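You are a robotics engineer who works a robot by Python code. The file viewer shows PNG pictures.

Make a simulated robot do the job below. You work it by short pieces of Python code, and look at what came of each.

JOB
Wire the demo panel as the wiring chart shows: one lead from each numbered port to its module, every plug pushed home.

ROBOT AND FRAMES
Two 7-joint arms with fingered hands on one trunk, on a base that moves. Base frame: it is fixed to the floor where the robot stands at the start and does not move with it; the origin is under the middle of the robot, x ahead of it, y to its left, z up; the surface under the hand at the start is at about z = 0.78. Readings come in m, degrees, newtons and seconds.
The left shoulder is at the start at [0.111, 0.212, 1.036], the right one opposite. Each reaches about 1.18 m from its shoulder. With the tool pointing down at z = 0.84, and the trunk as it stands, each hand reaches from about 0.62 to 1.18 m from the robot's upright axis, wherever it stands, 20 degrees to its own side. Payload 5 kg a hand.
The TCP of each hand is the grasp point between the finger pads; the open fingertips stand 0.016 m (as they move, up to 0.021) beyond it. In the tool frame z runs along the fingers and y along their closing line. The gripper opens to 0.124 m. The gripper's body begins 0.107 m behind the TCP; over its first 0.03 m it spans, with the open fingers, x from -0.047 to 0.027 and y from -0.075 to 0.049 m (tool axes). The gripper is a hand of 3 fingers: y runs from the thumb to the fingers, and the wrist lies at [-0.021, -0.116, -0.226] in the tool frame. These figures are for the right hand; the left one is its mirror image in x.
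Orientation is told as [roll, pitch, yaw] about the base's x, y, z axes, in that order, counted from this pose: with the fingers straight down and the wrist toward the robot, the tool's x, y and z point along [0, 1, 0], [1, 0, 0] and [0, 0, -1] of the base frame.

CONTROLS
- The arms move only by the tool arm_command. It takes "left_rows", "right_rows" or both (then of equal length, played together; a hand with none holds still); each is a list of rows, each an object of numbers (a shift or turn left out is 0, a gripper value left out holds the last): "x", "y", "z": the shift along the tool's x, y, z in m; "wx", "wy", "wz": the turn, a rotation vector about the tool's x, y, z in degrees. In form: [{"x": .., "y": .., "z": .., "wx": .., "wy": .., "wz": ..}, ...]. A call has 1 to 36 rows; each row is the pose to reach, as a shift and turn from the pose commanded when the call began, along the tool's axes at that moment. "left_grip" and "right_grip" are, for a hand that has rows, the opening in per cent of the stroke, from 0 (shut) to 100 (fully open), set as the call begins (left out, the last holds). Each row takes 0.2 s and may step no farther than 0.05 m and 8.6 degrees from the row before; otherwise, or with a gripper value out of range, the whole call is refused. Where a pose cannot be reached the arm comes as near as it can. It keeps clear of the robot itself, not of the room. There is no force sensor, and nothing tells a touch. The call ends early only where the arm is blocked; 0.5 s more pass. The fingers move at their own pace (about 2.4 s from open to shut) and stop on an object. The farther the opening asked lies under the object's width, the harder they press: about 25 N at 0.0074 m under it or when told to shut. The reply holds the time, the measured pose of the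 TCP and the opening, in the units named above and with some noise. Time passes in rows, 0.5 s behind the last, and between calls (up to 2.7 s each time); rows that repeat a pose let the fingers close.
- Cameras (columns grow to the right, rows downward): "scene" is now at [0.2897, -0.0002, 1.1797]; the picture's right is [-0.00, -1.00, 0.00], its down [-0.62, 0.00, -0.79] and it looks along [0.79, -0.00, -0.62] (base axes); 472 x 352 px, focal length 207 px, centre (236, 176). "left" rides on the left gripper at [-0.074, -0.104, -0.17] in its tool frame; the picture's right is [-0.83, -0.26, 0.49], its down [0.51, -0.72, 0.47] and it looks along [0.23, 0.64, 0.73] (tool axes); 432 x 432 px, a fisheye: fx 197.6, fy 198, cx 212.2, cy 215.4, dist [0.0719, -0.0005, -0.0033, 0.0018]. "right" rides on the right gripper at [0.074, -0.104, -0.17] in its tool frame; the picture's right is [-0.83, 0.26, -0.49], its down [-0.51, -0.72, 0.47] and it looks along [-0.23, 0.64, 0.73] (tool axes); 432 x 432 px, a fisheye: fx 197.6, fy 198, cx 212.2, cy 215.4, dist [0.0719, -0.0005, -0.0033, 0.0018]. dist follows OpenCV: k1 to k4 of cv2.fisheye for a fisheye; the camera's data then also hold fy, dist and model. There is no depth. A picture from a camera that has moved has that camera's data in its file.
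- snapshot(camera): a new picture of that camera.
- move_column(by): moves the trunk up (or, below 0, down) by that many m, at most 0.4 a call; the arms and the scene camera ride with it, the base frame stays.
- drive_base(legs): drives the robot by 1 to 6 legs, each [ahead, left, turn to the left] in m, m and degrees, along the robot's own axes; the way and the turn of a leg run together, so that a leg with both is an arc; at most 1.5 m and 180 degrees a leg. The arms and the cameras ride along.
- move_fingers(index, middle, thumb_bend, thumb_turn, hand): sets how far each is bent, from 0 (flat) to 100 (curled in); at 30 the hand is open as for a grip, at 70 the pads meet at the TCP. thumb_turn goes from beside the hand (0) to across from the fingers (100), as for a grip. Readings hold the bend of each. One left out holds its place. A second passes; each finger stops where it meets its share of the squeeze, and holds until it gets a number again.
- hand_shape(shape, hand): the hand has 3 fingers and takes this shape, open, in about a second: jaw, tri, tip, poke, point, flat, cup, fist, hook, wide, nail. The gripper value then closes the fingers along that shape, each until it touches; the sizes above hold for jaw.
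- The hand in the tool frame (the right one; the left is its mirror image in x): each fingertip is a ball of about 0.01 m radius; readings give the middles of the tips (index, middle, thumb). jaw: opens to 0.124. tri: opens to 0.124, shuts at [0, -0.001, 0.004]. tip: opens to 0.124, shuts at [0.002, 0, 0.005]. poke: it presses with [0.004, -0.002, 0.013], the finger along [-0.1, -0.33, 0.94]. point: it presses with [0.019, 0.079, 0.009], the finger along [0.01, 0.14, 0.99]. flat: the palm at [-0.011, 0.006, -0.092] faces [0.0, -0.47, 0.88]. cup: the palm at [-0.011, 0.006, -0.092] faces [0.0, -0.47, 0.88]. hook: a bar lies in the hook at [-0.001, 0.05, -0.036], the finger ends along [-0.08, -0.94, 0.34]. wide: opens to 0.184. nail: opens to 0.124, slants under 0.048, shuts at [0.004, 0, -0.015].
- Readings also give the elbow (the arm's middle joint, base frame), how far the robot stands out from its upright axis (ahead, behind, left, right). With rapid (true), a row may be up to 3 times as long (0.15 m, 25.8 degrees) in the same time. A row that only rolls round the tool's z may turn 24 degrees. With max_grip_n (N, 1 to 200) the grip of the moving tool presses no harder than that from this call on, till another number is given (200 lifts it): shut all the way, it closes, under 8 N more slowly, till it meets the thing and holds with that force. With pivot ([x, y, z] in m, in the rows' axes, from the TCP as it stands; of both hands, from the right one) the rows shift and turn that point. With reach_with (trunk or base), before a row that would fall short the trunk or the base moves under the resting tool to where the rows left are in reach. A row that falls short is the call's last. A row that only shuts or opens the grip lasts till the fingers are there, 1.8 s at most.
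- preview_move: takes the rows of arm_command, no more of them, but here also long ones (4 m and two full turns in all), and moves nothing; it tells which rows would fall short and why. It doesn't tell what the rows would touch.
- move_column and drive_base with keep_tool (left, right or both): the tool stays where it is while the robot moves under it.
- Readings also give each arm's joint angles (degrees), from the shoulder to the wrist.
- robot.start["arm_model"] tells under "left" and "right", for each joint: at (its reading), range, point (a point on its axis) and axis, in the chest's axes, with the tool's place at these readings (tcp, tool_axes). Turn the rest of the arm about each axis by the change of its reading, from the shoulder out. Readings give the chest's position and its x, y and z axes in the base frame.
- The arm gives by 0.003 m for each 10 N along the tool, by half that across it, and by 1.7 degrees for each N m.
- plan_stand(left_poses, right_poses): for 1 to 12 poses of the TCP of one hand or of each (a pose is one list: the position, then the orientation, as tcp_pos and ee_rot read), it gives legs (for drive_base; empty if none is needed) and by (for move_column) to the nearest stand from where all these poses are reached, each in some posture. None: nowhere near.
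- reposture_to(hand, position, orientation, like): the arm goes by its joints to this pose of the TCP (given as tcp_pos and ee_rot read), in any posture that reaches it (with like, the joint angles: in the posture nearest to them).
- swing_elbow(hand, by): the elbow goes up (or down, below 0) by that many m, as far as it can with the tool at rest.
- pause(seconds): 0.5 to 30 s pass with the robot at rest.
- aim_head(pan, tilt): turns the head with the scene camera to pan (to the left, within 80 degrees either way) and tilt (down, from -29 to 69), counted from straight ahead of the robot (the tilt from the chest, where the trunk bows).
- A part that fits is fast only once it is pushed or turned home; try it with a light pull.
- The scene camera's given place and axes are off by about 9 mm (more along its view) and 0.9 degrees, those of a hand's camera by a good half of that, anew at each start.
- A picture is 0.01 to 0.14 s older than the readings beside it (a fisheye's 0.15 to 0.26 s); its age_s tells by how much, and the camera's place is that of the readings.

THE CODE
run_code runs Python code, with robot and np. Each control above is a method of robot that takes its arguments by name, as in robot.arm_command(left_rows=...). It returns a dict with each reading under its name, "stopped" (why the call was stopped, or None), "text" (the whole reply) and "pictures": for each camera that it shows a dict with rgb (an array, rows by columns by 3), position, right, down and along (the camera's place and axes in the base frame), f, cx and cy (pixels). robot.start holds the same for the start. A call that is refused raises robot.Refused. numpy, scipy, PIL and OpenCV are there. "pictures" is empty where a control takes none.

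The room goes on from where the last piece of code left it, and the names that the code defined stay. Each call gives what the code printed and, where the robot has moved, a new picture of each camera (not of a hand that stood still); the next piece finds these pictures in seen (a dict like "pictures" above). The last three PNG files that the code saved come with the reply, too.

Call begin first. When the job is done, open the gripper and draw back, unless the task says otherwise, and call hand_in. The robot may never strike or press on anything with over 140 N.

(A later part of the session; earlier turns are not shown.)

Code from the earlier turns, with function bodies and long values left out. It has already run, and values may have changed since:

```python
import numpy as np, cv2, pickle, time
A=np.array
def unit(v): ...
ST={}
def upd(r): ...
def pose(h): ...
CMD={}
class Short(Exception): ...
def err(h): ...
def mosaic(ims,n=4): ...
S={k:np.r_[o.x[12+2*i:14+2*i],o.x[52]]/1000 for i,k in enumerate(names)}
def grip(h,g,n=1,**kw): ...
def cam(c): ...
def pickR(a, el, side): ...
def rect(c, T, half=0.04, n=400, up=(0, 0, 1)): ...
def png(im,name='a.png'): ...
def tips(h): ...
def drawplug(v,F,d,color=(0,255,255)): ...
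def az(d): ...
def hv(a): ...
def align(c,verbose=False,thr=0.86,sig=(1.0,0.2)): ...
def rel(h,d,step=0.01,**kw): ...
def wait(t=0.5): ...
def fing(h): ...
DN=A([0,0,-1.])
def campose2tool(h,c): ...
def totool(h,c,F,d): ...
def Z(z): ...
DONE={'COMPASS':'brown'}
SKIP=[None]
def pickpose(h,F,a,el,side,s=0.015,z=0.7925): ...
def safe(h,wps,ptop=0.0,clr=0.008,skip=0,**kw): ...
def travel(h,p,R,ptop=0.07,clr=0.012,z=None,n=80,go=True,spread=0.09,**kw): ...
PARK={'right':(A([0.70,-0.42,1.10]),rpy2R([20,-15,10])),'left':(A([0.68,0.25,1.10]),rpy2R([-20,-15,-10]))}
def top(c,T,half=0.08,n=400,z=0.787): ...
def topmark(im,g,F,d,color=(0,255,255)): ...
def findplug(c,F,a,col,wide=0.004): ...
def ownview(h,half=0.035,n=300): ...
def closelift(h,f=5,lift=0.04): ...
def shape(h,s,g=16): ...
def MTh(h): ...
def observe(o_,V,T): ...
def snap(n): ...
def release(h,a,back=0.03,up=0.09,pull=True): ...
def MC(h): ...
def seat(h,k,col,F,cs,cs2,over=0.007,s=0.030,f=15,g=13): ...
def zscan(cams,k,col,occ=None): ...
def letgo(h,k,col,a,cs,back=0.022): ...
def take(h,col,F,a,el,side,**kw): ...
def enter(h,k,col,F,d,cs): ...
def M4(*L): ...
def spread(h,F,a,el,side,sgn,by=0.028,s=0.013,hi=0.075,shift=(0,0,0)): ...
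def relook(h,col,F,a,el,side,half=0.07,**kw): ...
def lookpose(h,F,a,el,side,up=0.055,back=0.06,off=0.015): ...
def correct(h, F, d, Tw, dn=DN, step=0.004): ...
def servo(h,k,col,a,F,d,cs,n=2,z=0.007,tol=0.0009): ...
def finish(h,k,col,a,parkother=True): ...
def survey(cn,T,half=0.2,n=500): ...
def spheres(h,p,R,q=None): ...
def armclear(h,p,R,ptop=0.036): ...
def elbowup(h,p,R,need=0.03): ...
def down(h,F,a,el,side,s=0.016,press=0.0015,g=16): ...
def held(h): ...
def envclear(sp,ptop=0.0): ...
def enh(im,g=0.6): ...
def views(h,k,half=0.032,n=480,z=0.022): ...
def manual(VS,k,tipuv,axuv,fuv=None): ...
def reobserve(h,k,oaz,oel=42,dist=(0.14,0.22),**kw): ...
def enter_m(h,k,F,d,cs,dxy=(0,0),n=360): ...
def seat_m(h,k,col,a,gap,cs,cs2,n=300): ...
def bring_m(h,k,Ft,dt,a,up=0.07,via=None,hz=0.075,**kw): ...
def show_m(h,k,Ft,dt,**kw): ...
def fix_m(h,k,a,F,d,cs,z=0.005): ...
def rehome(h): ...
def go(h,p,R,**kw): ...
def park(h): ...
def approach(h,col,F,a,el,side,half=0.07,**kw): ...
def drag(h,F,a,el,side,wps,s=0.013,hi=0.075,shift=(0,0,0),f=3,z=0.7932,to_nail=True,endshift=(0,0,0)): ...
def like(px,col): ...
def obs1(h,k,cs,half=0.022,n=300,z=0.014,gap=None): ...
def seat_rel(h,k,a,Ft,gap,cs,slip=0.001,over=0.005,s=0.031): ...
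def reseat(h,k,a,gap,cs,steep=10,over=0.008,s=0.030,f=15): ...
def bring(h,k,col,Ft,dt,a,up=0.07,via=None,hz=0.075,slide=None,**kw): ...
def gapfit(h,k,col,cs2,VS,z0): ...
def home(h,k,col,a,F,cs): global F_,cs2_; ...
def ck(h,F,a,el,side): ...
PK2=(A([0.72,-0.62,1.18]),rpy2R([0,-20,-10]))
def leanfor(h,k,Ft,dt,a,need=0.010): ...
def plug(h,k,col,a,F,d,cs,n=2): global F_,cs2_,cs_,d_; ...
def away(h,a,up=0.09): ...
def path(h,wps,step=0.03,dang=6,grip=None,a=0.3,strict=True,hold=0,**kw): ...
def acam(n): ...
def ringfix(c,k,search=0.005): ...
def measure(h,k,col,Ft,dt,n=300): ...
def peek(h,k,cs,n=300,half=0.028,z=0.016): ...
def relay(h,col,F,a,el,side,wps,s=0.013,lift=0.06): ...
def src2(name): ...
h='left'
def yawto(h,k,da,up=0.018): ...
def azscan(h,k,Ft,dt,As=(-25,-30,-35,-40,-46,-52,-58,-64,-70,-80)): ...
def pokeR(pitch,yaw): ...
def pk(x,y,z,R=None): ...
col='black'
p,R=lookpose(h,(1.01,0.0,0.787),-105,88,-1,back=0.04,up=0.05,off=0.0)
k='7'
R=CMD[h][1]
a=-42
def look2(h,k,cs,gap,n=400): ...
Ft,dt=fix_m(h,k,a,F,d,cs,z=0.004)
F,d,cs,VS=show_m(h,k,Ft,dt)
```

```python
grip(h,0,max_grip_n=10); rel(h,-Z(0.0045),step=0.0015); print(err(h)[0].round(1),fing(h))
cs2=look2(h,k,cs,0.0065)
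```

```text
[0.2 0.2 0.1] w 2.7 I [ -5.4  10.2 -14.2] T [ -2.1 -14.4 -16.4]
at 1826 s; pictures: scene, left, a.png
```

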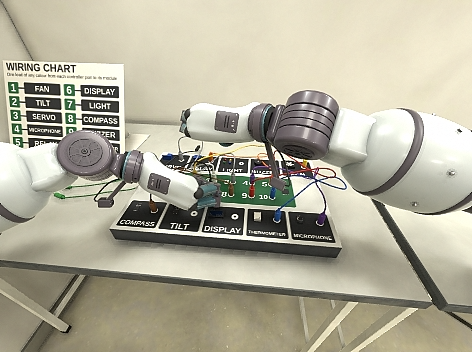

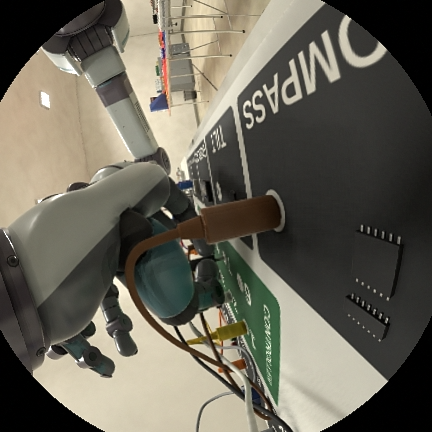

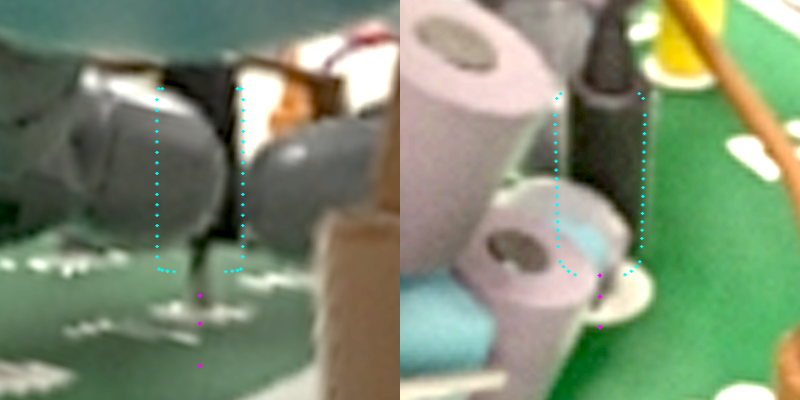

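```python
grip(h,13,max_grip_n=200); i1=obs1(h,k,cs,0.03,z=0.02,gap=0.0105); print(fing(h))
rel(h,Z(0.011)-hv(-36)*0.0007,step=0.003); i2=obs1(h,k,cs,0.03,z=0.02,gap=0.0105)
grip(h,0,max_grip_n=10); print(fing(h)); i3=obs1(h,k,cs,0.03,z=0.02,gap=0.0105)
c=acam(h); v=rect(c,S[k]+Z(0.02),0.03,300); v['rgb']=enh(v['rgb'],0.7); drawplug(v,S[k]+Z(0.0105),DN)
png(mosaic([i1,i2,i3,v['rgb']],4))
```

```text
w 15.9 I [ -5.1  17.6 -13.3] T [ -3.4 -19.2 -15.8]
w 3.3 I [ -7.   11.4 -13.1] T [ -2.6 -14.7 -16.1]
at 1831 s; pictures: scene, left, a.png
```

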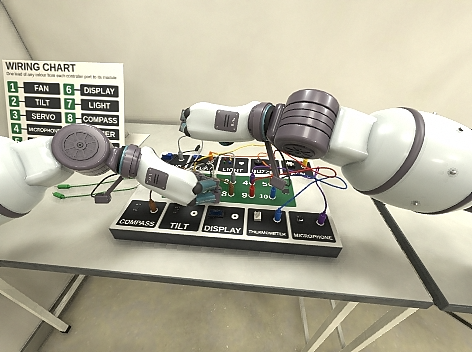

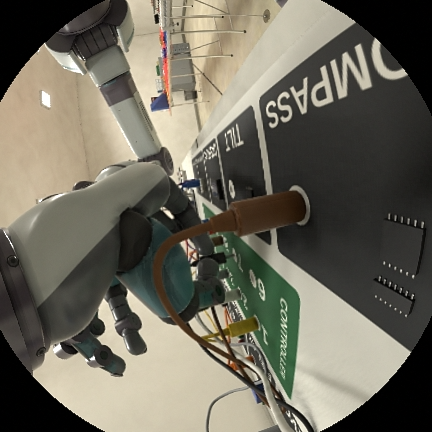

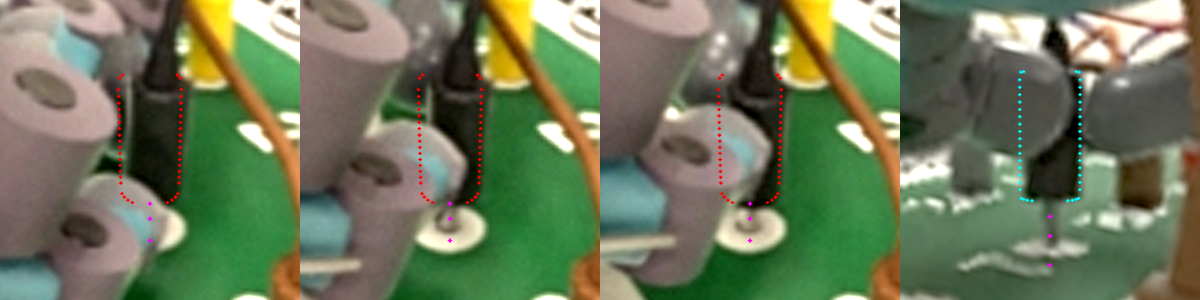

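```python
rel(h,-hv(-36)*0.0016,step=0.0016); rel(h,-Z(0.005),step=0.0015); print(err(h)[0].round(1),fing(h))
cs2=look2(h,k,cs,0.0065)
```

```text
[ 1.  -0.1  2.2] w 2.6 I [ -6.3  11.3 -13.2] T [ -2.5 -14.3 -16.3]
at 1834 s; pictures: scene, left, a.png
```

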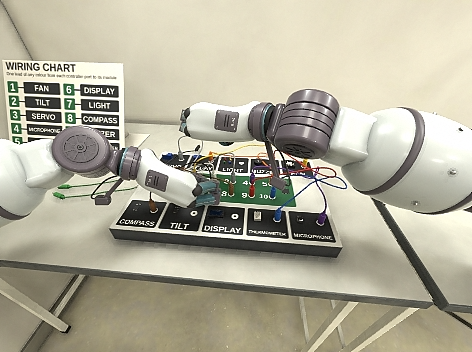

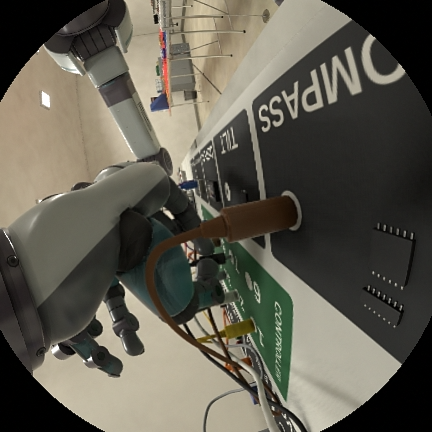

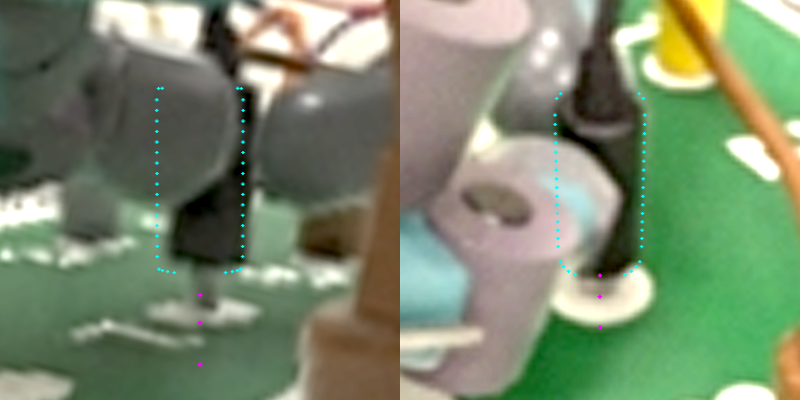

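```python
def neck(h,k,a,gap,cs,cs2,over=0.006,s=0.030,show=True):
    c0=ringfix(cs2[0],k); print('al',c0.get('al',[0])[0],c0.get('rf'))
    pt,Rt=campose2tool(h,c0); m=pt+Rt@MC(h); dv=S[k]+Z(gap+s)-m
    if np.linalg.norm(dv[:2])>0.012: raise Short('odd regrip %s'%dv)
    grip(h,13,max_grip_n=200); rel(h,Z(dv[2]),step=0.004); rel(h,[dv[0],dv[1],0],step=0.003); grip(h,0,max_grip_n=15); print('regrip',fing(h),dv.round(4))
    rel(h,-Z(gap+over),step=0.0015,hold=2); print('pushed',err(h)[0].round(1),fing(h),((tips(h)[[0,2]].mean(0)-S[k])*1000).round(1))
    rel(h,Z(0.010),step=0.003); grip(h,14,max_grip_n=200); rel(h,-hv(a)*0.018+Z(0.014),step=0.006)
    return look2(h,k,cs,0.0008)
cs4=neck(h,k,a,0.0077,cs,cs2)
```

```text
al 23 (0.8, 0.6, -0.2)
regrip w 3.3 I [ -6.4  11.1 -15.4] T [ -2.2 -12.3 -16.6] [ 0.0071 -0.004   0.0126]
pushed [-0.9 -0.4  6.6] w 3.3 I [ -5.3   9.8 -14.5] T [ -1.3 -12.1 -17.1] [-2.1 -0.5 29.3]
at 1845 s; pictures: scene, left, a.png
```

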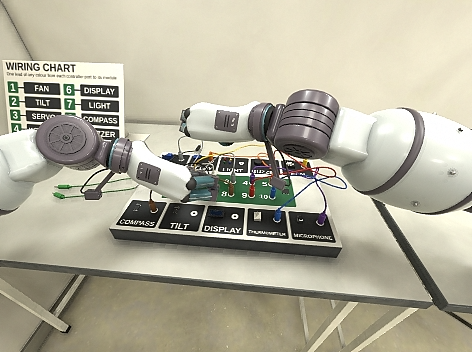

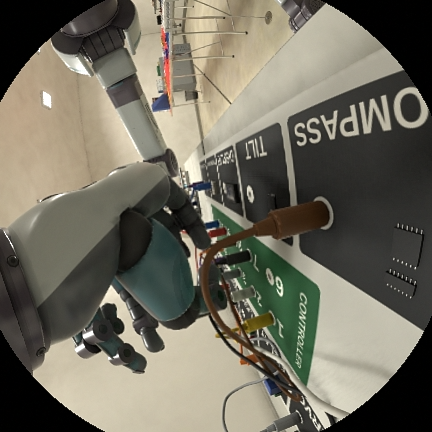

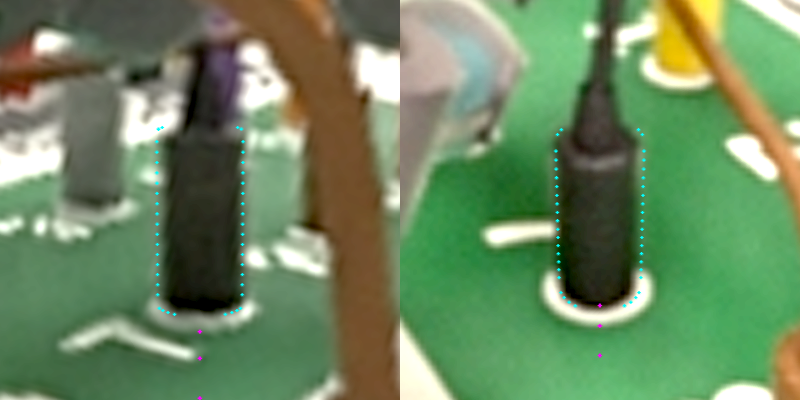

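```python
DONE[k]=col; SKIP[0]=None; pickle.dump(DONE,open('done.pkl','wb'))
p,R=pose('right'); safe('right',[(p+A([0.0,-0.08,0.05]),R)],clr=0.0)
rel(h,A([-0.025,0.008,0.022]),step=0.008); rel(h,A([-0.03,0.005,0.015]),step=0.01); wait(0.5)
c=cam(snap('right')); png(enh(rect(c,S[k]+A([-0.0,0.04,0.05]),0.11,500)['rgb'],0.9))
```

```text
Traceback (most recent call last):
  File "code194", line 2, in <module>
    p,R=pose('right'); safe('right',[(p+A([0.0,-0.08,0.05]),R)],clr=0.0)
                       ~~~~^^^^^^^^^^^^^^^^^^^^^^^^^^^^^^^^^^^^^^^^^^^^^
Short: {'ik': 0.0, 'arm': 0.066, 'jm': 18.297, 'table': 0.071, 'wall': 0.367, 'panel': 0.103, 'chart': 0.237, 'posts': 0.068, 'toy': -0.014, 'q': array([120.,  55., -72., 126.,  59., -24., -25.])}
at 1845 s; pictures: none, as the robot has not moved
```

```python
p,R=pose('right'); print(ST['right_elbow']); safe('right',[(p+A([0.04,-0.05,0.08]),R)],clr=0.0)
rel(h,A([-0.025,0.008,0.022]),step=0.008); rel(h,A([-0.03,0.005,0.015]),step=0.01); wait(0.5)
c=cam(snap('right')); png(enh(rect(c,S[k]+A([-0.0,0.04,0.05]),0.11,500)['rgb'],0.9))
```

```text
[0.466, -0.6709, 0.9257]
at 1849 s; pictures: scene, right, left, a.png
```

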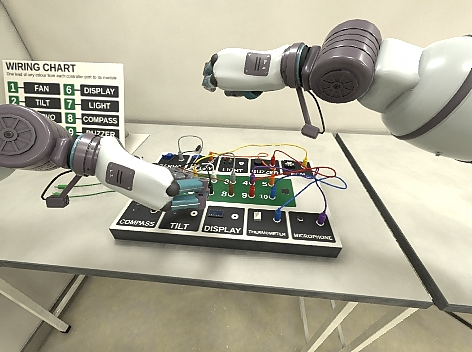

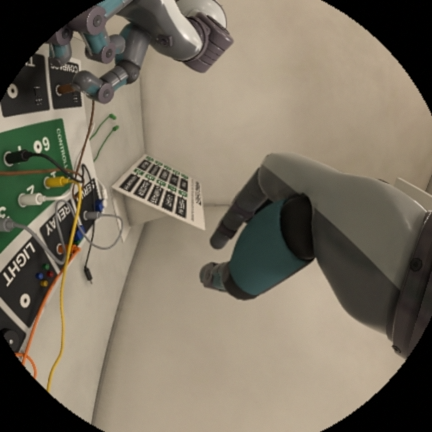

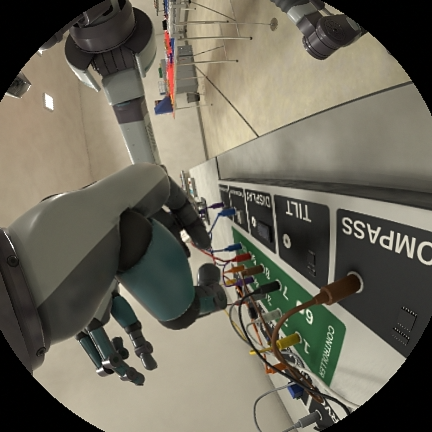

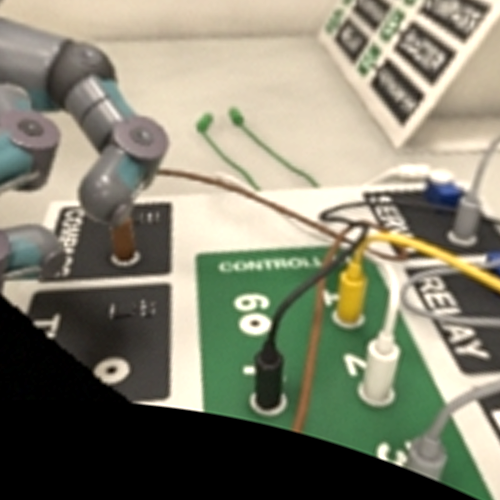

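```python
rel(h,Z(0.08),step=0.02)
def parkr():
    try: travel('right',*PARK['right'],clr=0.0,n=30)
    except Short as e:
        print('elbow first'); upd(robot.swing_elbow(hand='right',by=0.1)); travel('right',*PARK['right'],clr=0.0)
c=align(cam(snap('right'))); i1=enh(rect(c,A([0.85,0.0,0.83]),0.13,500)['rgb'],0.9)
parkr(); park('left')
png(mosaic([i1,survey('right',(0.88,-0.02),0.15,500)],2))
```

```text
elbow first
at 1862 s; pictures: scene, right, left, a.png
```

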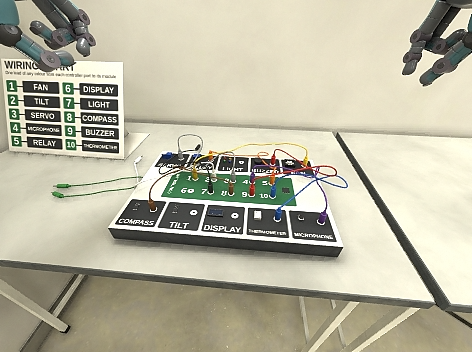

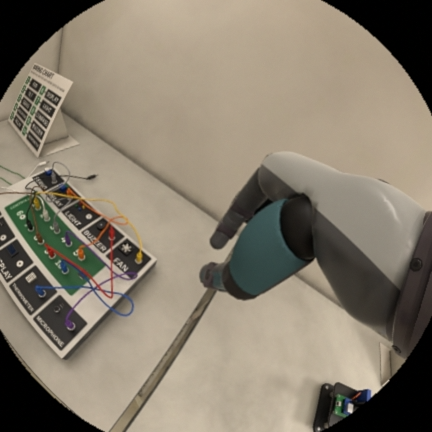

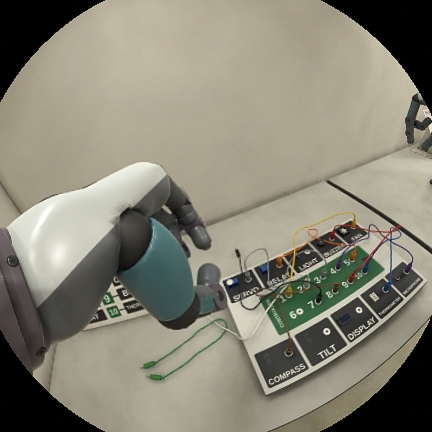

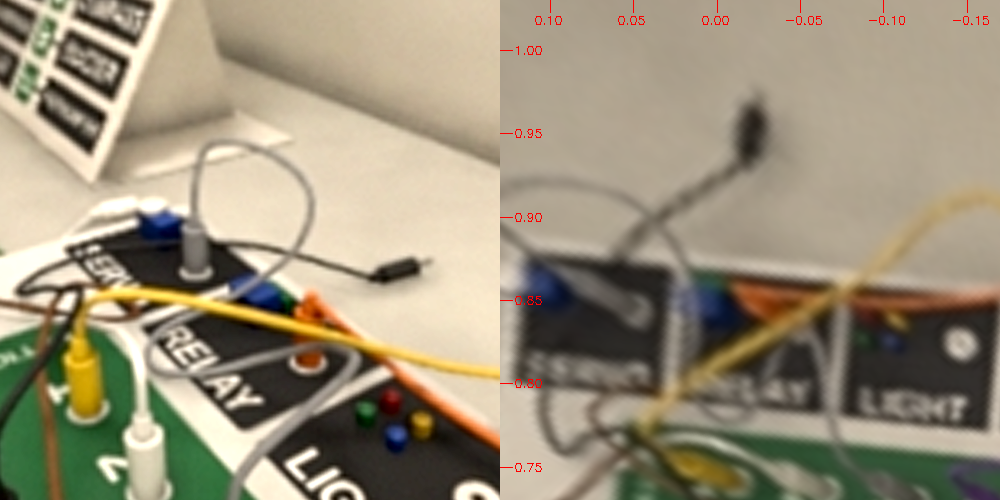

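```python
k='LIGHT'
for hh in ('left','right'):
    for e2 in (50,75,90): print(hh,end=' '); ck(hh,(0.967,-0.022),-10,e2,-1)
for a2 in (-50,-70,-90): ck('left',(0.96,-0.17),a2,50,-1); ck('left',(0.96,-0.17),a2,85,-1)
azscan('left','LIGHT',A([-0.0115,-0.002,-0.002]),unit([-0.78,-0.08,0.62]),As=(-10,-20,-30,-40,-50,-60,-70,-80,-90,-100))
```

```text
left (0.967, -0.022) -10 50 -1 [(17, 7, 'panel', [121, 30, -88, 92, 31, -98, 153]), (16, 7, 'panel', [119, 30, -87, 92, 30, -98, 152])]
left (0.967, -0.022) -10 75 -1 [(16, 50, 'panel', [134, 22, -102, 77, -119, 98, -41]), (11, 50, 'panel', [128, 23, -92, 77, 53, -103, 136])]
left (0.967, -0.022) -10 90 -1 [(18, 67, 'panel', [141, 14, -116, 64, -99, 97, -53]), (6, 67, 'panel', [130, 17, -95, 64, 62, -108, 123])]
right (0.967, -0.022) -10 50 -1 [(36, 24, 'posts', [134, 18, -104, 81, 63, -33, -12]), (41, 24, 'posts', [121, 19, -85, 81, 57, -44, -22])]
right (0.967, -0.022) -10 75 -1 [(36, 59, 'posts', [128, 14, -92, 63, 100, -49, -39]), (35, 58, 'posts', [121, 13, -78, 63, 88, -57, -39])]
right (0.967, -0.022) -10 90 -1 [(30, 67, 'posts', [126, 8, -87, 47, 112, -63, -47]), (29, 34, 'posts', [122, 7, -74, 47, 100, -68, -45])]
(0.96, -0.17) -50 50 -1 [(41, 12, 'posts', [121, 30, -90, 94, 33, -68, 131]), (44, 12, 'posts', [118, 30, -84, 94, 31, -70, 127])]
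(0.96, -0.17) -50 85 -1 [(27, 56, 'panel', [131, 16, -96, 77, 56, -88, 104]), (16, 32, 'panel', [117, 15, -74, 77, 38, -99, 94])]
(0.96, -0.17) -70 50 -1 [(47, 20, 'posts', [122, 34, -90, 91, 44, -48, 109]), (52, 20, 'posts', [115, 34, -80, 91, 42, -52, 103])]
(0.96, -0.17) -70 85 -1 [(38, 53, 'panel', [132, 21, -97, 80, 56, -75, 87]), (29, 52, 'posts', [118, 20, -76, 80, 43, -85, 78])]
(0.96, -0.17) -90 50 -1 [(45, 34, 'posts', [124, 35, -93, 83, 75, -32, 69]), (54, 23, 'panel', [107, 32, -66, 83, 65, -47, 61])]
(0.96, -0.17) -90 85 -1 [(38, 56, 'panel', [131, 25, -96, 80, 62, -62, 66]), (42, 56, 'panel', [118, 24, -76, 80, 51, -72, 58])]
-10 {'panel': (-2, 4), 'posts': (-7, 1), 'chart': (219, 227)} [ 133.   45. -102.  116.   32.  -24.   -4.] 28.0
-20 {'panel': (-2, 4), 'posts': (-11, -3), 'chart': (197, 205)} [ 141.   44. -113.  113.   50.   -8.  -21.] 29.0
-30 {'panel': (-2, 4), 'posts': (-12, -5), 'chart': (171, 178)} [105.  44. -67. 108.  95. -35. -85.] 36.0
-40 {'panel': (-2, 4), 'posts': (-9, -5), 'chart': (142, 149)} [ 144.   42. -118.  102.   -4.   23.   27.] 26.0
-50 {'panel': (-2, 4), 'posts': (-4, -3), 'chart': (118, 124)} [ 141.   41. -114.   96.   -7.   36.   26.] 29.0
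-60 {'panel': (-2, 4), 'posts': (1, 2), 'chart': (103, 98)} [ 138.   39. -111.   89.   -9.   50.   24.] 32.0
-70 {'panel': (-2, 4), 'posts': (-9, -6), 'chart': (109, 103)} [ 136.   36. -108.   82.  -11.   63.   21.] 34.0
-80 {'panel': (-2, 4), 'posts': (6, 8), 'chart': (80, 84)} [ 133.   32. -105.   74.  -13.   75.   18.] 37.0
-90 {'panel': (-1, 5), 'posts': (9, 14), 'chart': (86, 81)} [ 132.   27. -103.   66.  -16.   88.   15.] 27.0
-100 {'panel': (0, 6), 'posts': (13, 18), 'chart': (70, 71)} [ 130.   22. -101.   58.  -18.  100.   11.] 15.0
at 1862 s; pictures: none, as the robot has not moved
```

```python
shape('right','nail',16)
F,a,im,info=approach('right',col,(0.967,-0.022,0.787),-10,80,-1,back=0.0,up=0.06,off=0.0)
png(im)
```

```text
black [ 0.9638 -0.0251  0.787 ] -12.8 [(44, 44, 0.25)]
at 1876 s; pictures: scene, right, a.png
```

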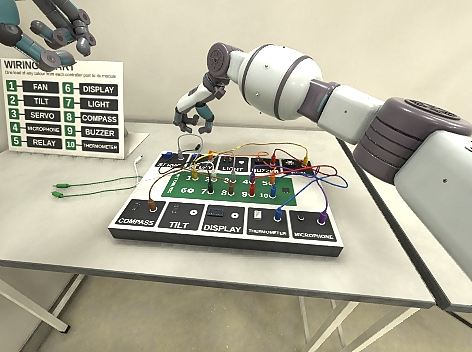

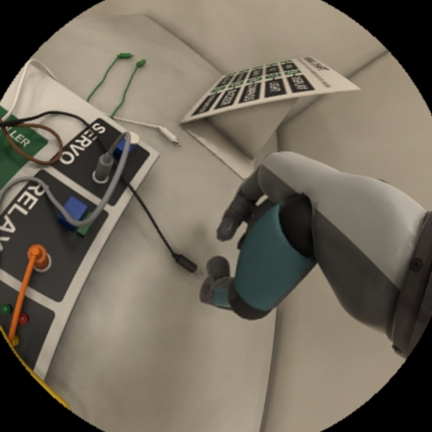

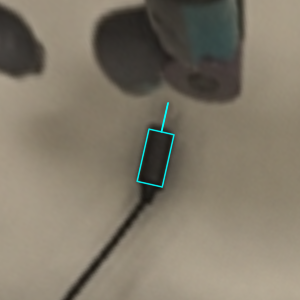

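```python
r_='right'
down(r_,F,a,80,-1,s=0.013); v0=ownview(r_)['rgb']; ok=closelift(r_,lift=0.05); print(ok)
if ok:
    p,R=pickpose(r_,A([0.945,0.0,0.787]),-15,62,-1,0.013)
    safe(r_,[(p+Z(0.15),CMD[r_][1]),(p+Z(0.32),R)],step=0.015,clr=0.002); wait(0.7); print(held(r_))
png(mosaic([v0,rect(cam(snap('scene')),A([0.84,-0.02,0.96]),0.2,300)['rgb']],2))
```

```text
down [-0.5 -0.1  0.9] w 20.5 I [  4.6  19.5 -15. ] T [  3.4 -20.7 -16.5] [0.7913 0.7928] elbow z 0.977
shut [-0.8 -0.   1.3] w 5.9 I [  5.9  11.9 -13.9] T [  3.9 -14.9 -17.5] [0.7903 0.7941]
lift w 4.9 I [  5.5  10.9 -13.5] T [  2.3 -14.6 -16.9]
True
True
at 1889 s; pictures: scene, right, a.png
```

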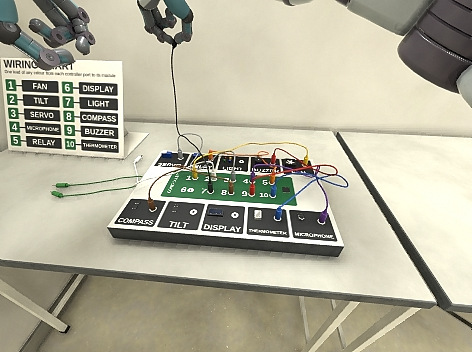

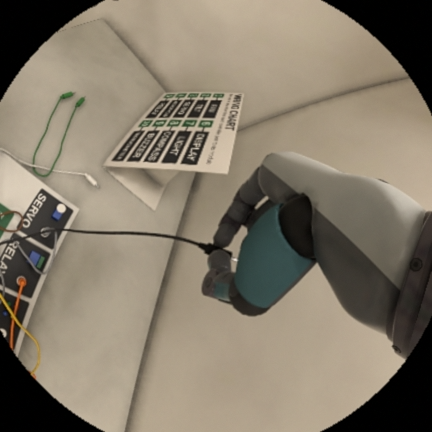

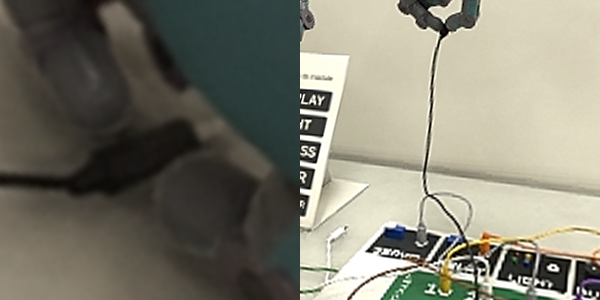

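```python
def pp(hh,F2,a2,e2,z,s=0.013): p,R=pickpose(hh,np.r_[F2,0.787],a2,e2,-1,s); return (p+Z(z),R)
safe(r_,[pp(r_,(0.96,-0.14),-50,70,0.31)],step=0.015,clr=0.002); wait(0.5); i1=rect(cam(snap('scene')),A([0.84,-0.06,0.93]),0.2,400)['rgb']
safe(r_,[pp(r_,(0.985,-0.14),-88,80,0.15),pp(r_,(0.98,-0.15),-92,80,0.05),pp(r_,(0.975,-0.21),-92,80,0.025)],step=0.015,clr=0.002); print(held(r_))
path(r_,[pp(r_,(0.975,-0.215),-92,80,0.010)],step=0.008); path(r_,[pp(r_,(0.975,-0.215),-92,80,0.001)],step=0.004,hold=1); grip(r_,17,max_grip_n=200)
rel(r_,Z(0.02),step=0.007); rel(r_,A([0.0,-0.03,0.08]),step=0.02)
png(mosaic([i1,survey(r_,(0.88,-0.14),0.16,400)],2))
```

```text
True
at 1903 s; pictures: scene, right, a.png
```

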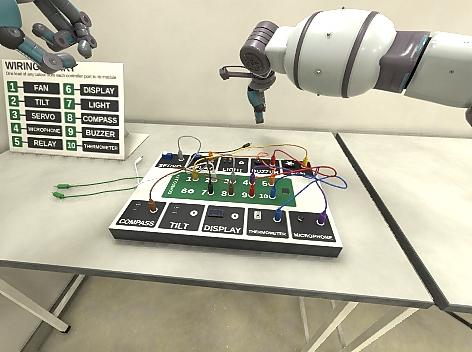

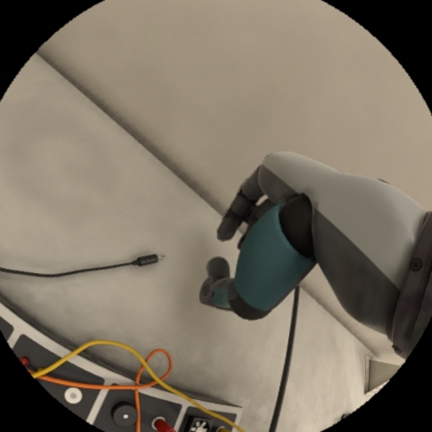

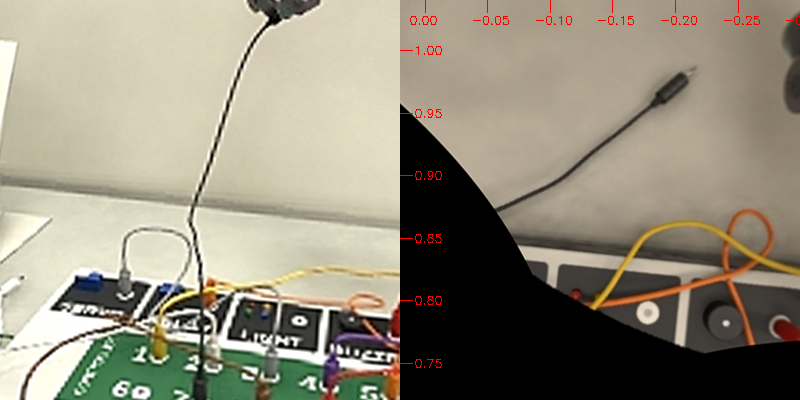

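```python
c=cam(snap(r_)); F,d,info=findplug(c,(0.98,-0.208),-50,col); a=az(d); print(F,a,info)
for a2 in (a,-60,-70): ck('left',F[:2],a2,50,-1)
rel(r_,Z(0.08),step=0.02); go(r_,*PK2)
png(enh(rect(cam(snap('left')),A([0.80,-0.08,0.84]),0.12,500)['rgb'],0.9))
```

```text
[ 0.9775 -0.2064  0.787 ] -49.445688152334256 [(44, 44, 0.25)]
[ 0.9775 -0.2064] -49.445688152334256 50 -1 [(41, 20, 'posts', [121, 25, -89, 89, 32, -68, 131]), (44, 14, 'posts', [118, 25, -85, 89, 31, -70, 128])]
[ 0.9775 -0.2064] -60 50 -1 [(48, 30, 'posts', [121, 28, -90, 89, 37, -58, 121]), (50, 22, 'posts', [117, 27, -83, 89, 35, -60, 117])]
[ 0.9775 -0.2064] -70 50 -1 [(48, 30, 'posts', [122, 29, -90, 87, 44, -48, 109]), (51, 30, 'posts', [116, 29, -81, 87, 42, -52, 103])]
at 1909 s; pictures: scene, right, a.png
```

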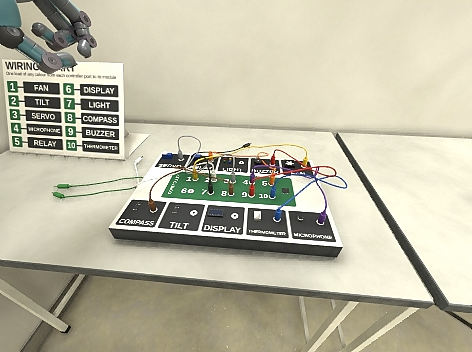

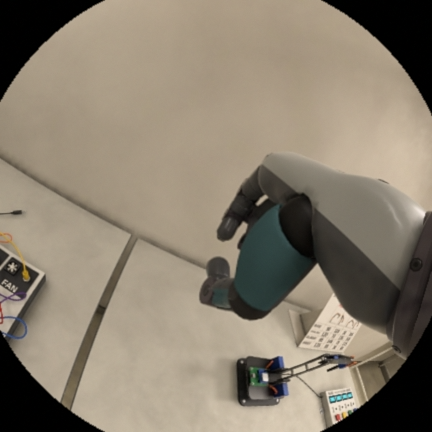

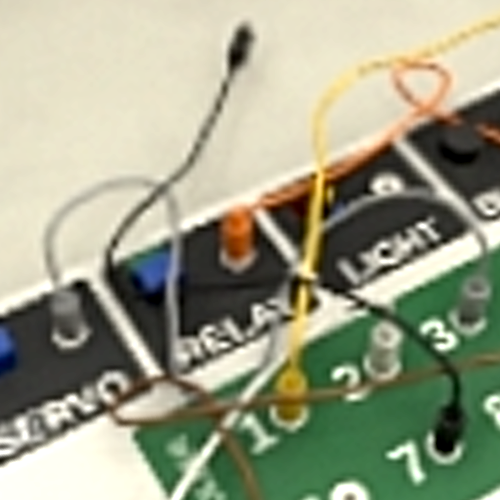

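```python
h='left'; F0=F.copy()
p,R=lookpose(h,F,-62,50,-1,back=0.045,up=0.06); go(h,p+Z(0.075),R,ptop=0.06); elbowup(h,p,R,0.05); safe(h,[(p,R)],step=0.02,clr=0.002); wait(0.7); c=cam(snap(h))
im,g=top(c,F[:2],0.06,360); F,d,info=findplug(c,F,-49,col); a=az(d); print(F,a,info); topmark(im,g,F,d); png(im)
```

```text
[ 0.9772 -0.2048  0.787 ] -49.29547441919067 [(44, 44, 0.17)]
at 1915 s; pictures: scene, left, a.png
```

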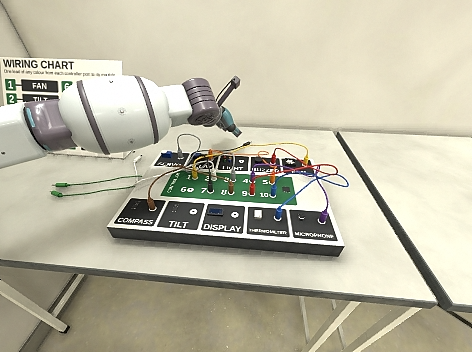

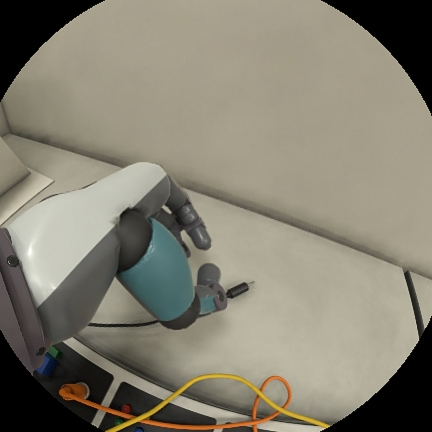

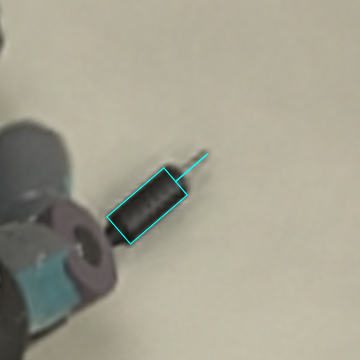

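```python
a2=-56; F2=F-hv(a)*0.016+hv(a2)*0.016
Ft,dt,ims=take(h,col,F2,a2,50,-1); png(mosaic(ims,2))
azscan(h,k,Ft,dt,As=(-60,-80,-86,-92,-98,-104))
```

```text
elbow 1.006 -> 1.056 (clear was 0.018) None
down [-0.2  0.2  0.6] w 19.4 I [ -5.6  19.8 -13.5] T [ -2.7 -20.7 -17.7] [0.7917 0.7932] elbow z 1.0172
shut [-0.7  0.4  0.7] w 6.4 I [ -6.   12.3 -15.7] T [ -2.1 -15.9 -16.5] [0.7937 0.792 ]
lift w 4.3 I [ -6.1  10.8 -13.9] T [ -3.1 -14.7 -17.1]
inhand [-13.4  -1.7  -0. ] [-0.777 -0.078  0.625] ang 51.3 s 16.5 [(22, 22, 0.25)]
-60 {'panel': (1, 7), 'posts': (3, 4), 'chart': (103, 98)} [ 139.   39. -111.   89.  -10.   50.   24.] 31.0
-80 {'panel': (1, 7), 'posts': (9, 11), 'chart': (82, 85)} [ 134.   31. -106.   74.  -13.   76.   18.] 36.0
-86 {'panel': (2, 7), 'posts': (12, 13), 'chart': (77, 72)} [ 133.   29. -104.   69.  -15.   83.   16.] 32.0
-92 {'panel': (2, 8), 'posts': (12, 17), 'chart': (89, 86)} [ 132.   26. -103.   64.  -16.   91.   14.] 24.0
-98 {'panel': (3, 8), 'posts': (15, 20), 'chart': (75, 77)} [ 131.   23. -102.   59.  -18.   98.   12.] 17.0
-104 {'panel': (3, 9), 'posts': (18, 20), 'chart': (76, 72)} [ 130.   19. -101.   54.  -20.  105.    9.] 10.0
at 1924 s; pictures: scene, left, a.png
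```

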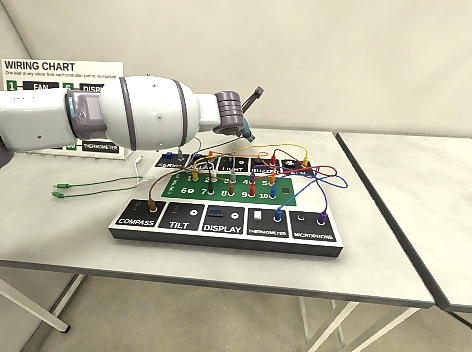

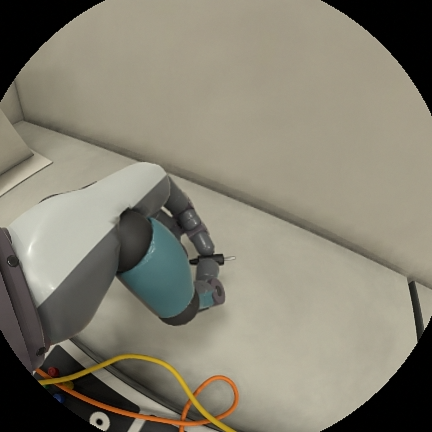

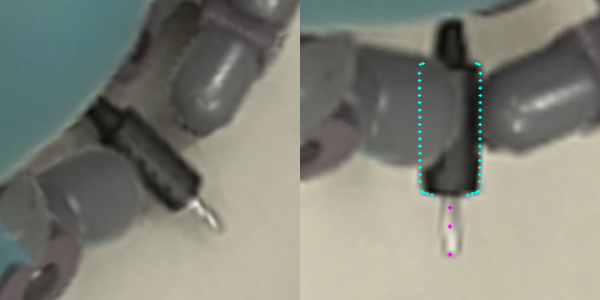

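```python
a=-92
try:
    Ft,dt,F,d,cs,VS=bring(h,k,col,Ft,dt,a,up=0.14,via=[((0.87,-0.17,0.99),pickR(-115,55,-1))],hz=0.10,oaz=-165,oel=36,slide=(-0.018,0,0))
    F,d,cs,VS=show_m(h,k,*totool(h,cs[0],F,d))
except Exception as e: print('ERR',repr(e)[:400])
```

```text
home clearance {'table': 43, 'wall': 159, 'panel': 2, 'chart': 91, 'posts': 12, 'toy': 621} q [ 133.   26. -102.   65.  -16.   91.   16.]
elbow 0.908 -> 1.004 (clear was -0.016) None
observer az -171 el 41 d 0.191
F [ 1.8  0.9 22.5] tip [1.2 1.3 8.5] d [-0.04  0.03 -1.  ] [20, 24] [(15, 0.94), (26, 0.98)]
[(14, (0.94, 0.4, -0.2)), (26, (0.98, 0.0, 0.2))]
model tip [1.2 1.3 8.7] [-0.041  0.03  -0.999]
  tip,front,rear px [[237, 340], [231, 237], [221, 47]]
  tip,front,rear px [[231, 311], [235, 227], [242, 59]]
at 1946 s; pictures: scene, right, left, a.png
```

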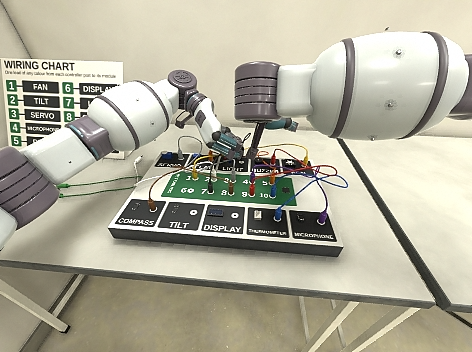

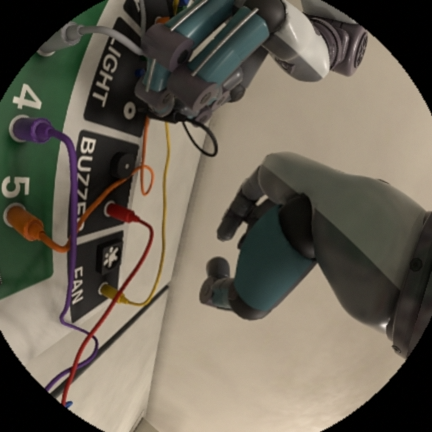

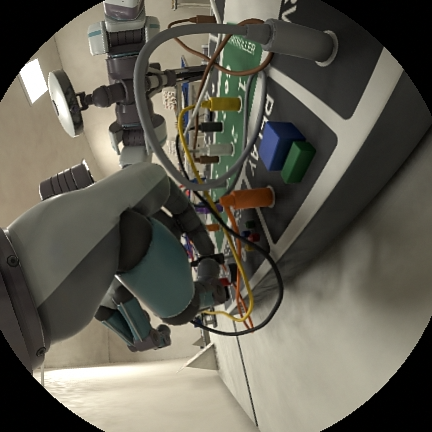

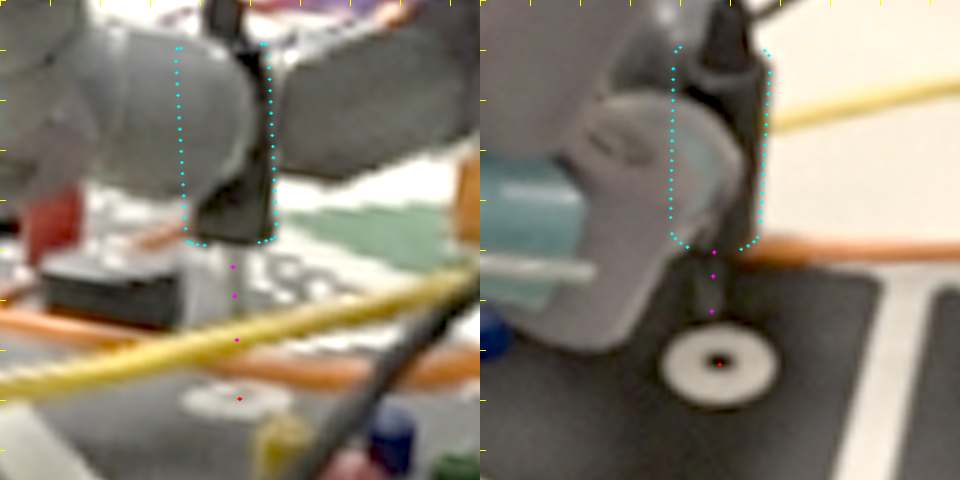

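```python
print(armclear(h,*pose(h)),ST['left_elbow'])
F,d,cs,VS=servo(h,k,col,a,F,d,cs,n=2,z=0.004)
F,d,cs,VS=show_m(h,k,*totool(h,cs[0],F,d))
```

```text
0.03266475784423584 [0.5542, 0.2311, 0.9348]
in-hand 58.6 lean 0
F [ 0.  -0.7 17.5] tip [-0.2 -0.7  3.5] d [-0.02  0.   -1.  ] [17, 21] [(11, 0.92), (25, 0.91)]
[(0, (0.92, 1.8, 0.0)), (25, (0.91, 0.2, 0.2))]
model tip [-0.6 -1.4  3.1] [-0.019 -0.    -1.   ]
  tip,front,rear px [[239, 375], [237, 274], [234, 88]]
  tip,front,rear px [[249, 352], [249, 272], [251, 109]]
at 1948 s; pictures: scene, left, a.png
```

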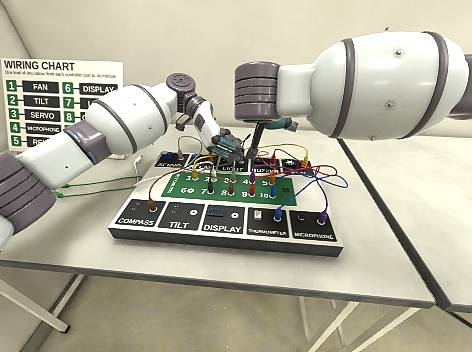

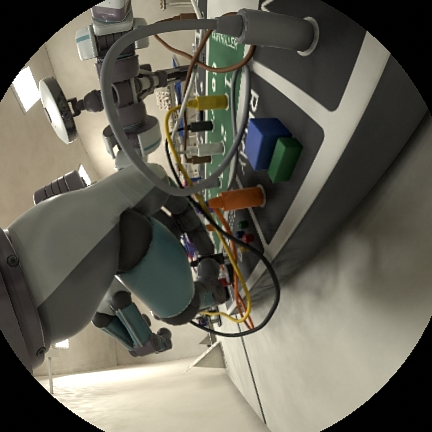

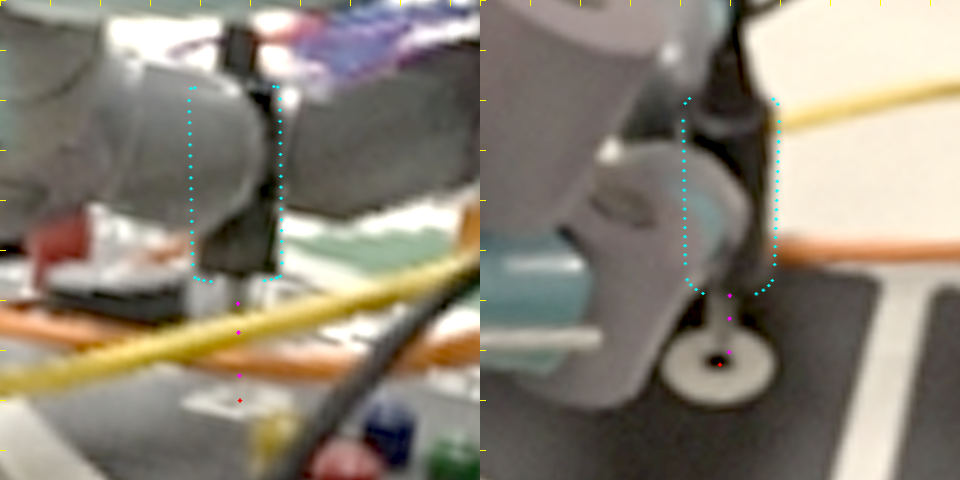

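```python
rel(h,A([0.0,0.0005,-0.002]),step=0.002); rel(h,-Z(0.0052),step=0.0015)
cs2=look2(h,k,cs,0.0106); print(err(h)[0],fing(h),cs2[0].get('al'))
```

```text
[-0.4077 -0.1621  0.4236] w 2.4 I [ -6.3  11.5 -12.8] T [ -2.9 -15.1 -15.8] (-1, None, None)
at 1950 s; pictures: scene, left, a.png
```

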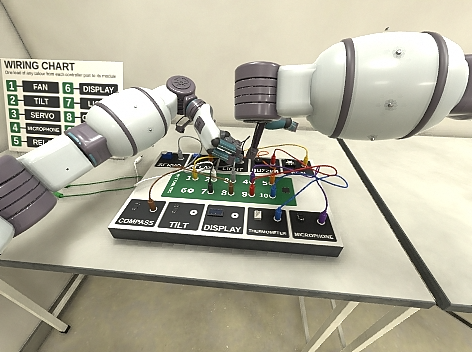

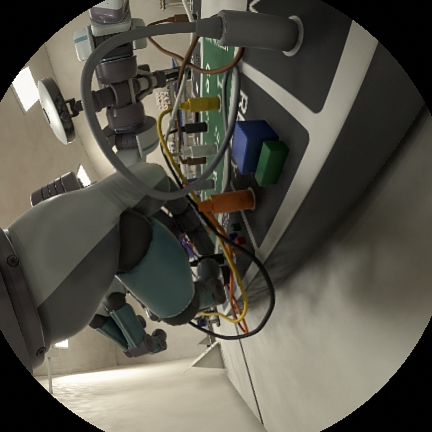

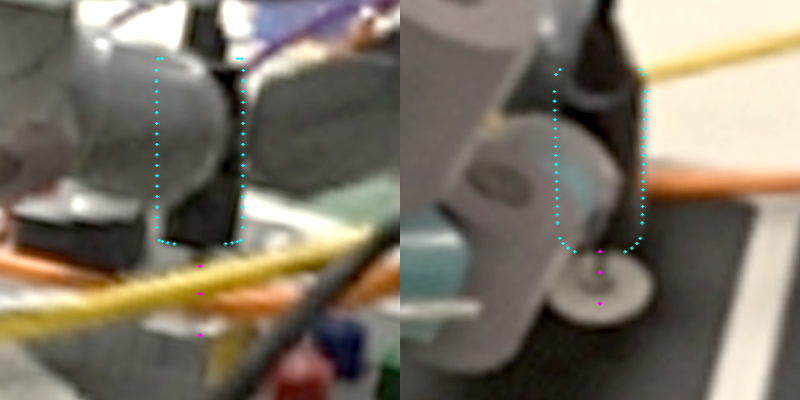

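```python
grip(h,0,max_grip_n=10); rel(h,-Z(0.0042),step=0.0015); print(err(h)[0].round(1),fing(h))
cs2=look2(h,k,cs,0.0065)
```

```text
[-0.4  0.2 -0.2] w 2.3 I [ -6.    9.8 -14.4] T [ -2.2 -14.8 -15.3]
at 1952 s; pictures: scene, left, a.png
```

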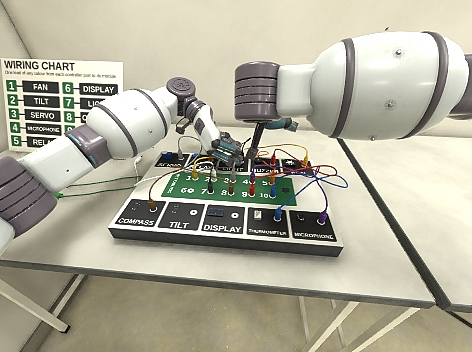

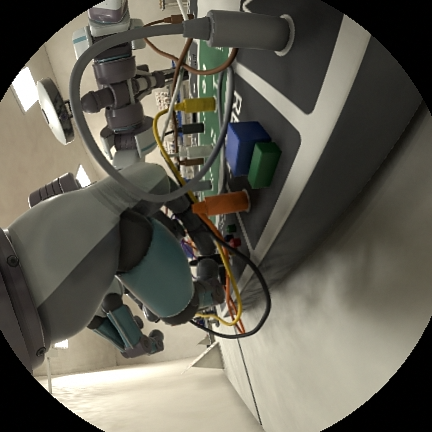

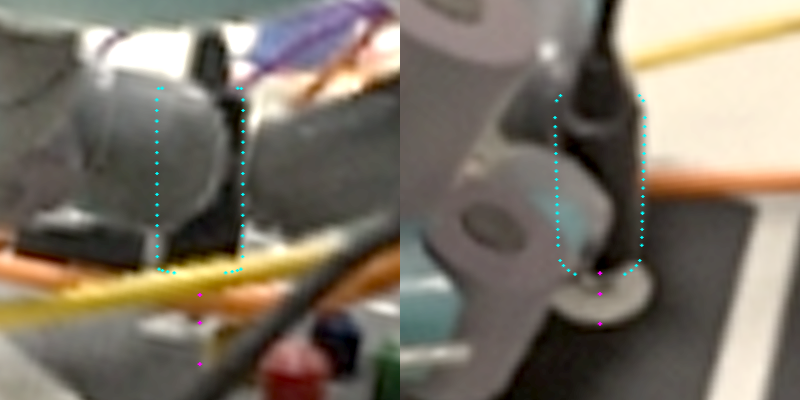

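```python
Ft,dt=totool(h,cs[0],F,d); print(Ft,dt)
ims=seat_rel(h,k,a,Ft,0.0068,cs,slip=0.0005,over=0.006,s=0.030)
c=acam(h); v=rect(c,S[k]+Z(0.02),0.03,300); v['rgb']=enh(v['rgb'],0.7); drawplug(v,S[k]+Z(0.0008),DN)
png(mosaic(ims+[v['rgb']],3))
```

```text
[-0.0152 -0.0016 -0.0012] [-0.8568 -0.0191  0.5153]
regrip w 4.0 I [ -5.9   9.5 -16. ] T [ -2.3 -13.1 -17.4] [ 0.0006 -0.0066  0.0136]
pushed [-1.9 -0.7  8.4] w 1.6 I [ -7.2   9.1 -14.8] T [ -1.4 -11.5 -17. ]
at 1963 s; pictures: scene, left, a.png
```

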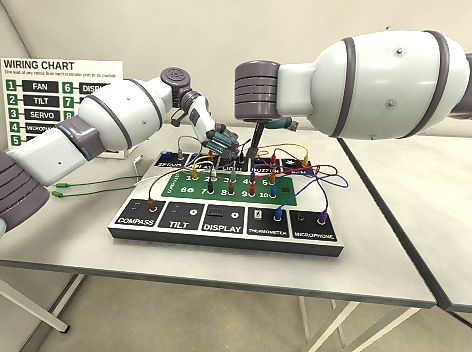

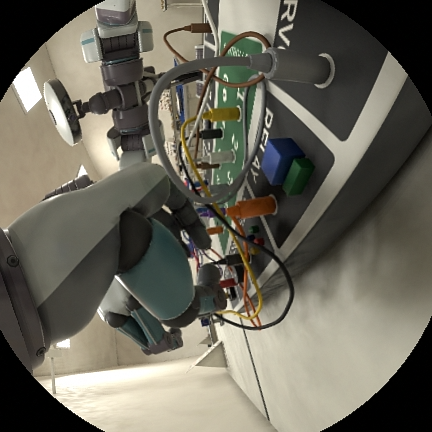

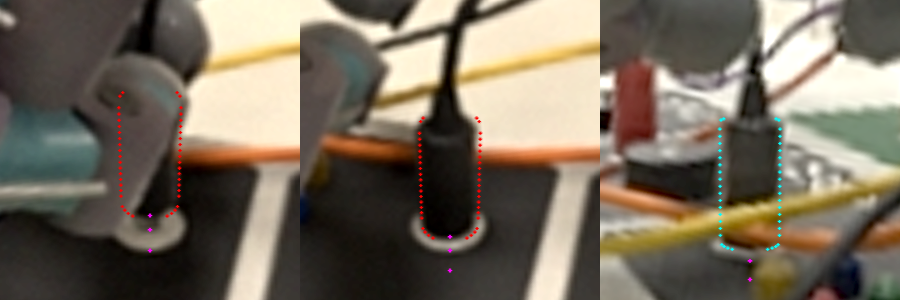

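```python
DONE[k]=col; SKIP[0]=None; pickle.dump(DONE,open('done.pkl','wb'))
rel(h,A([0.0,0.022,0.016]),step=0.008); wait(0.5)
c=cam(snap('right')); c2=cam(snap('left'))
png(mosaic([enh(rect(c,S[k]+A([0.0,0.02,0.05]),0.09,450)['rgb'],0.8),enh(rect(c2,S[k]+A([0.02,0.02,0.04]),0.09,450)['rgb'],0.8)],2))
```

```text
at 1965 s; pictures: scene, left, a.png
```

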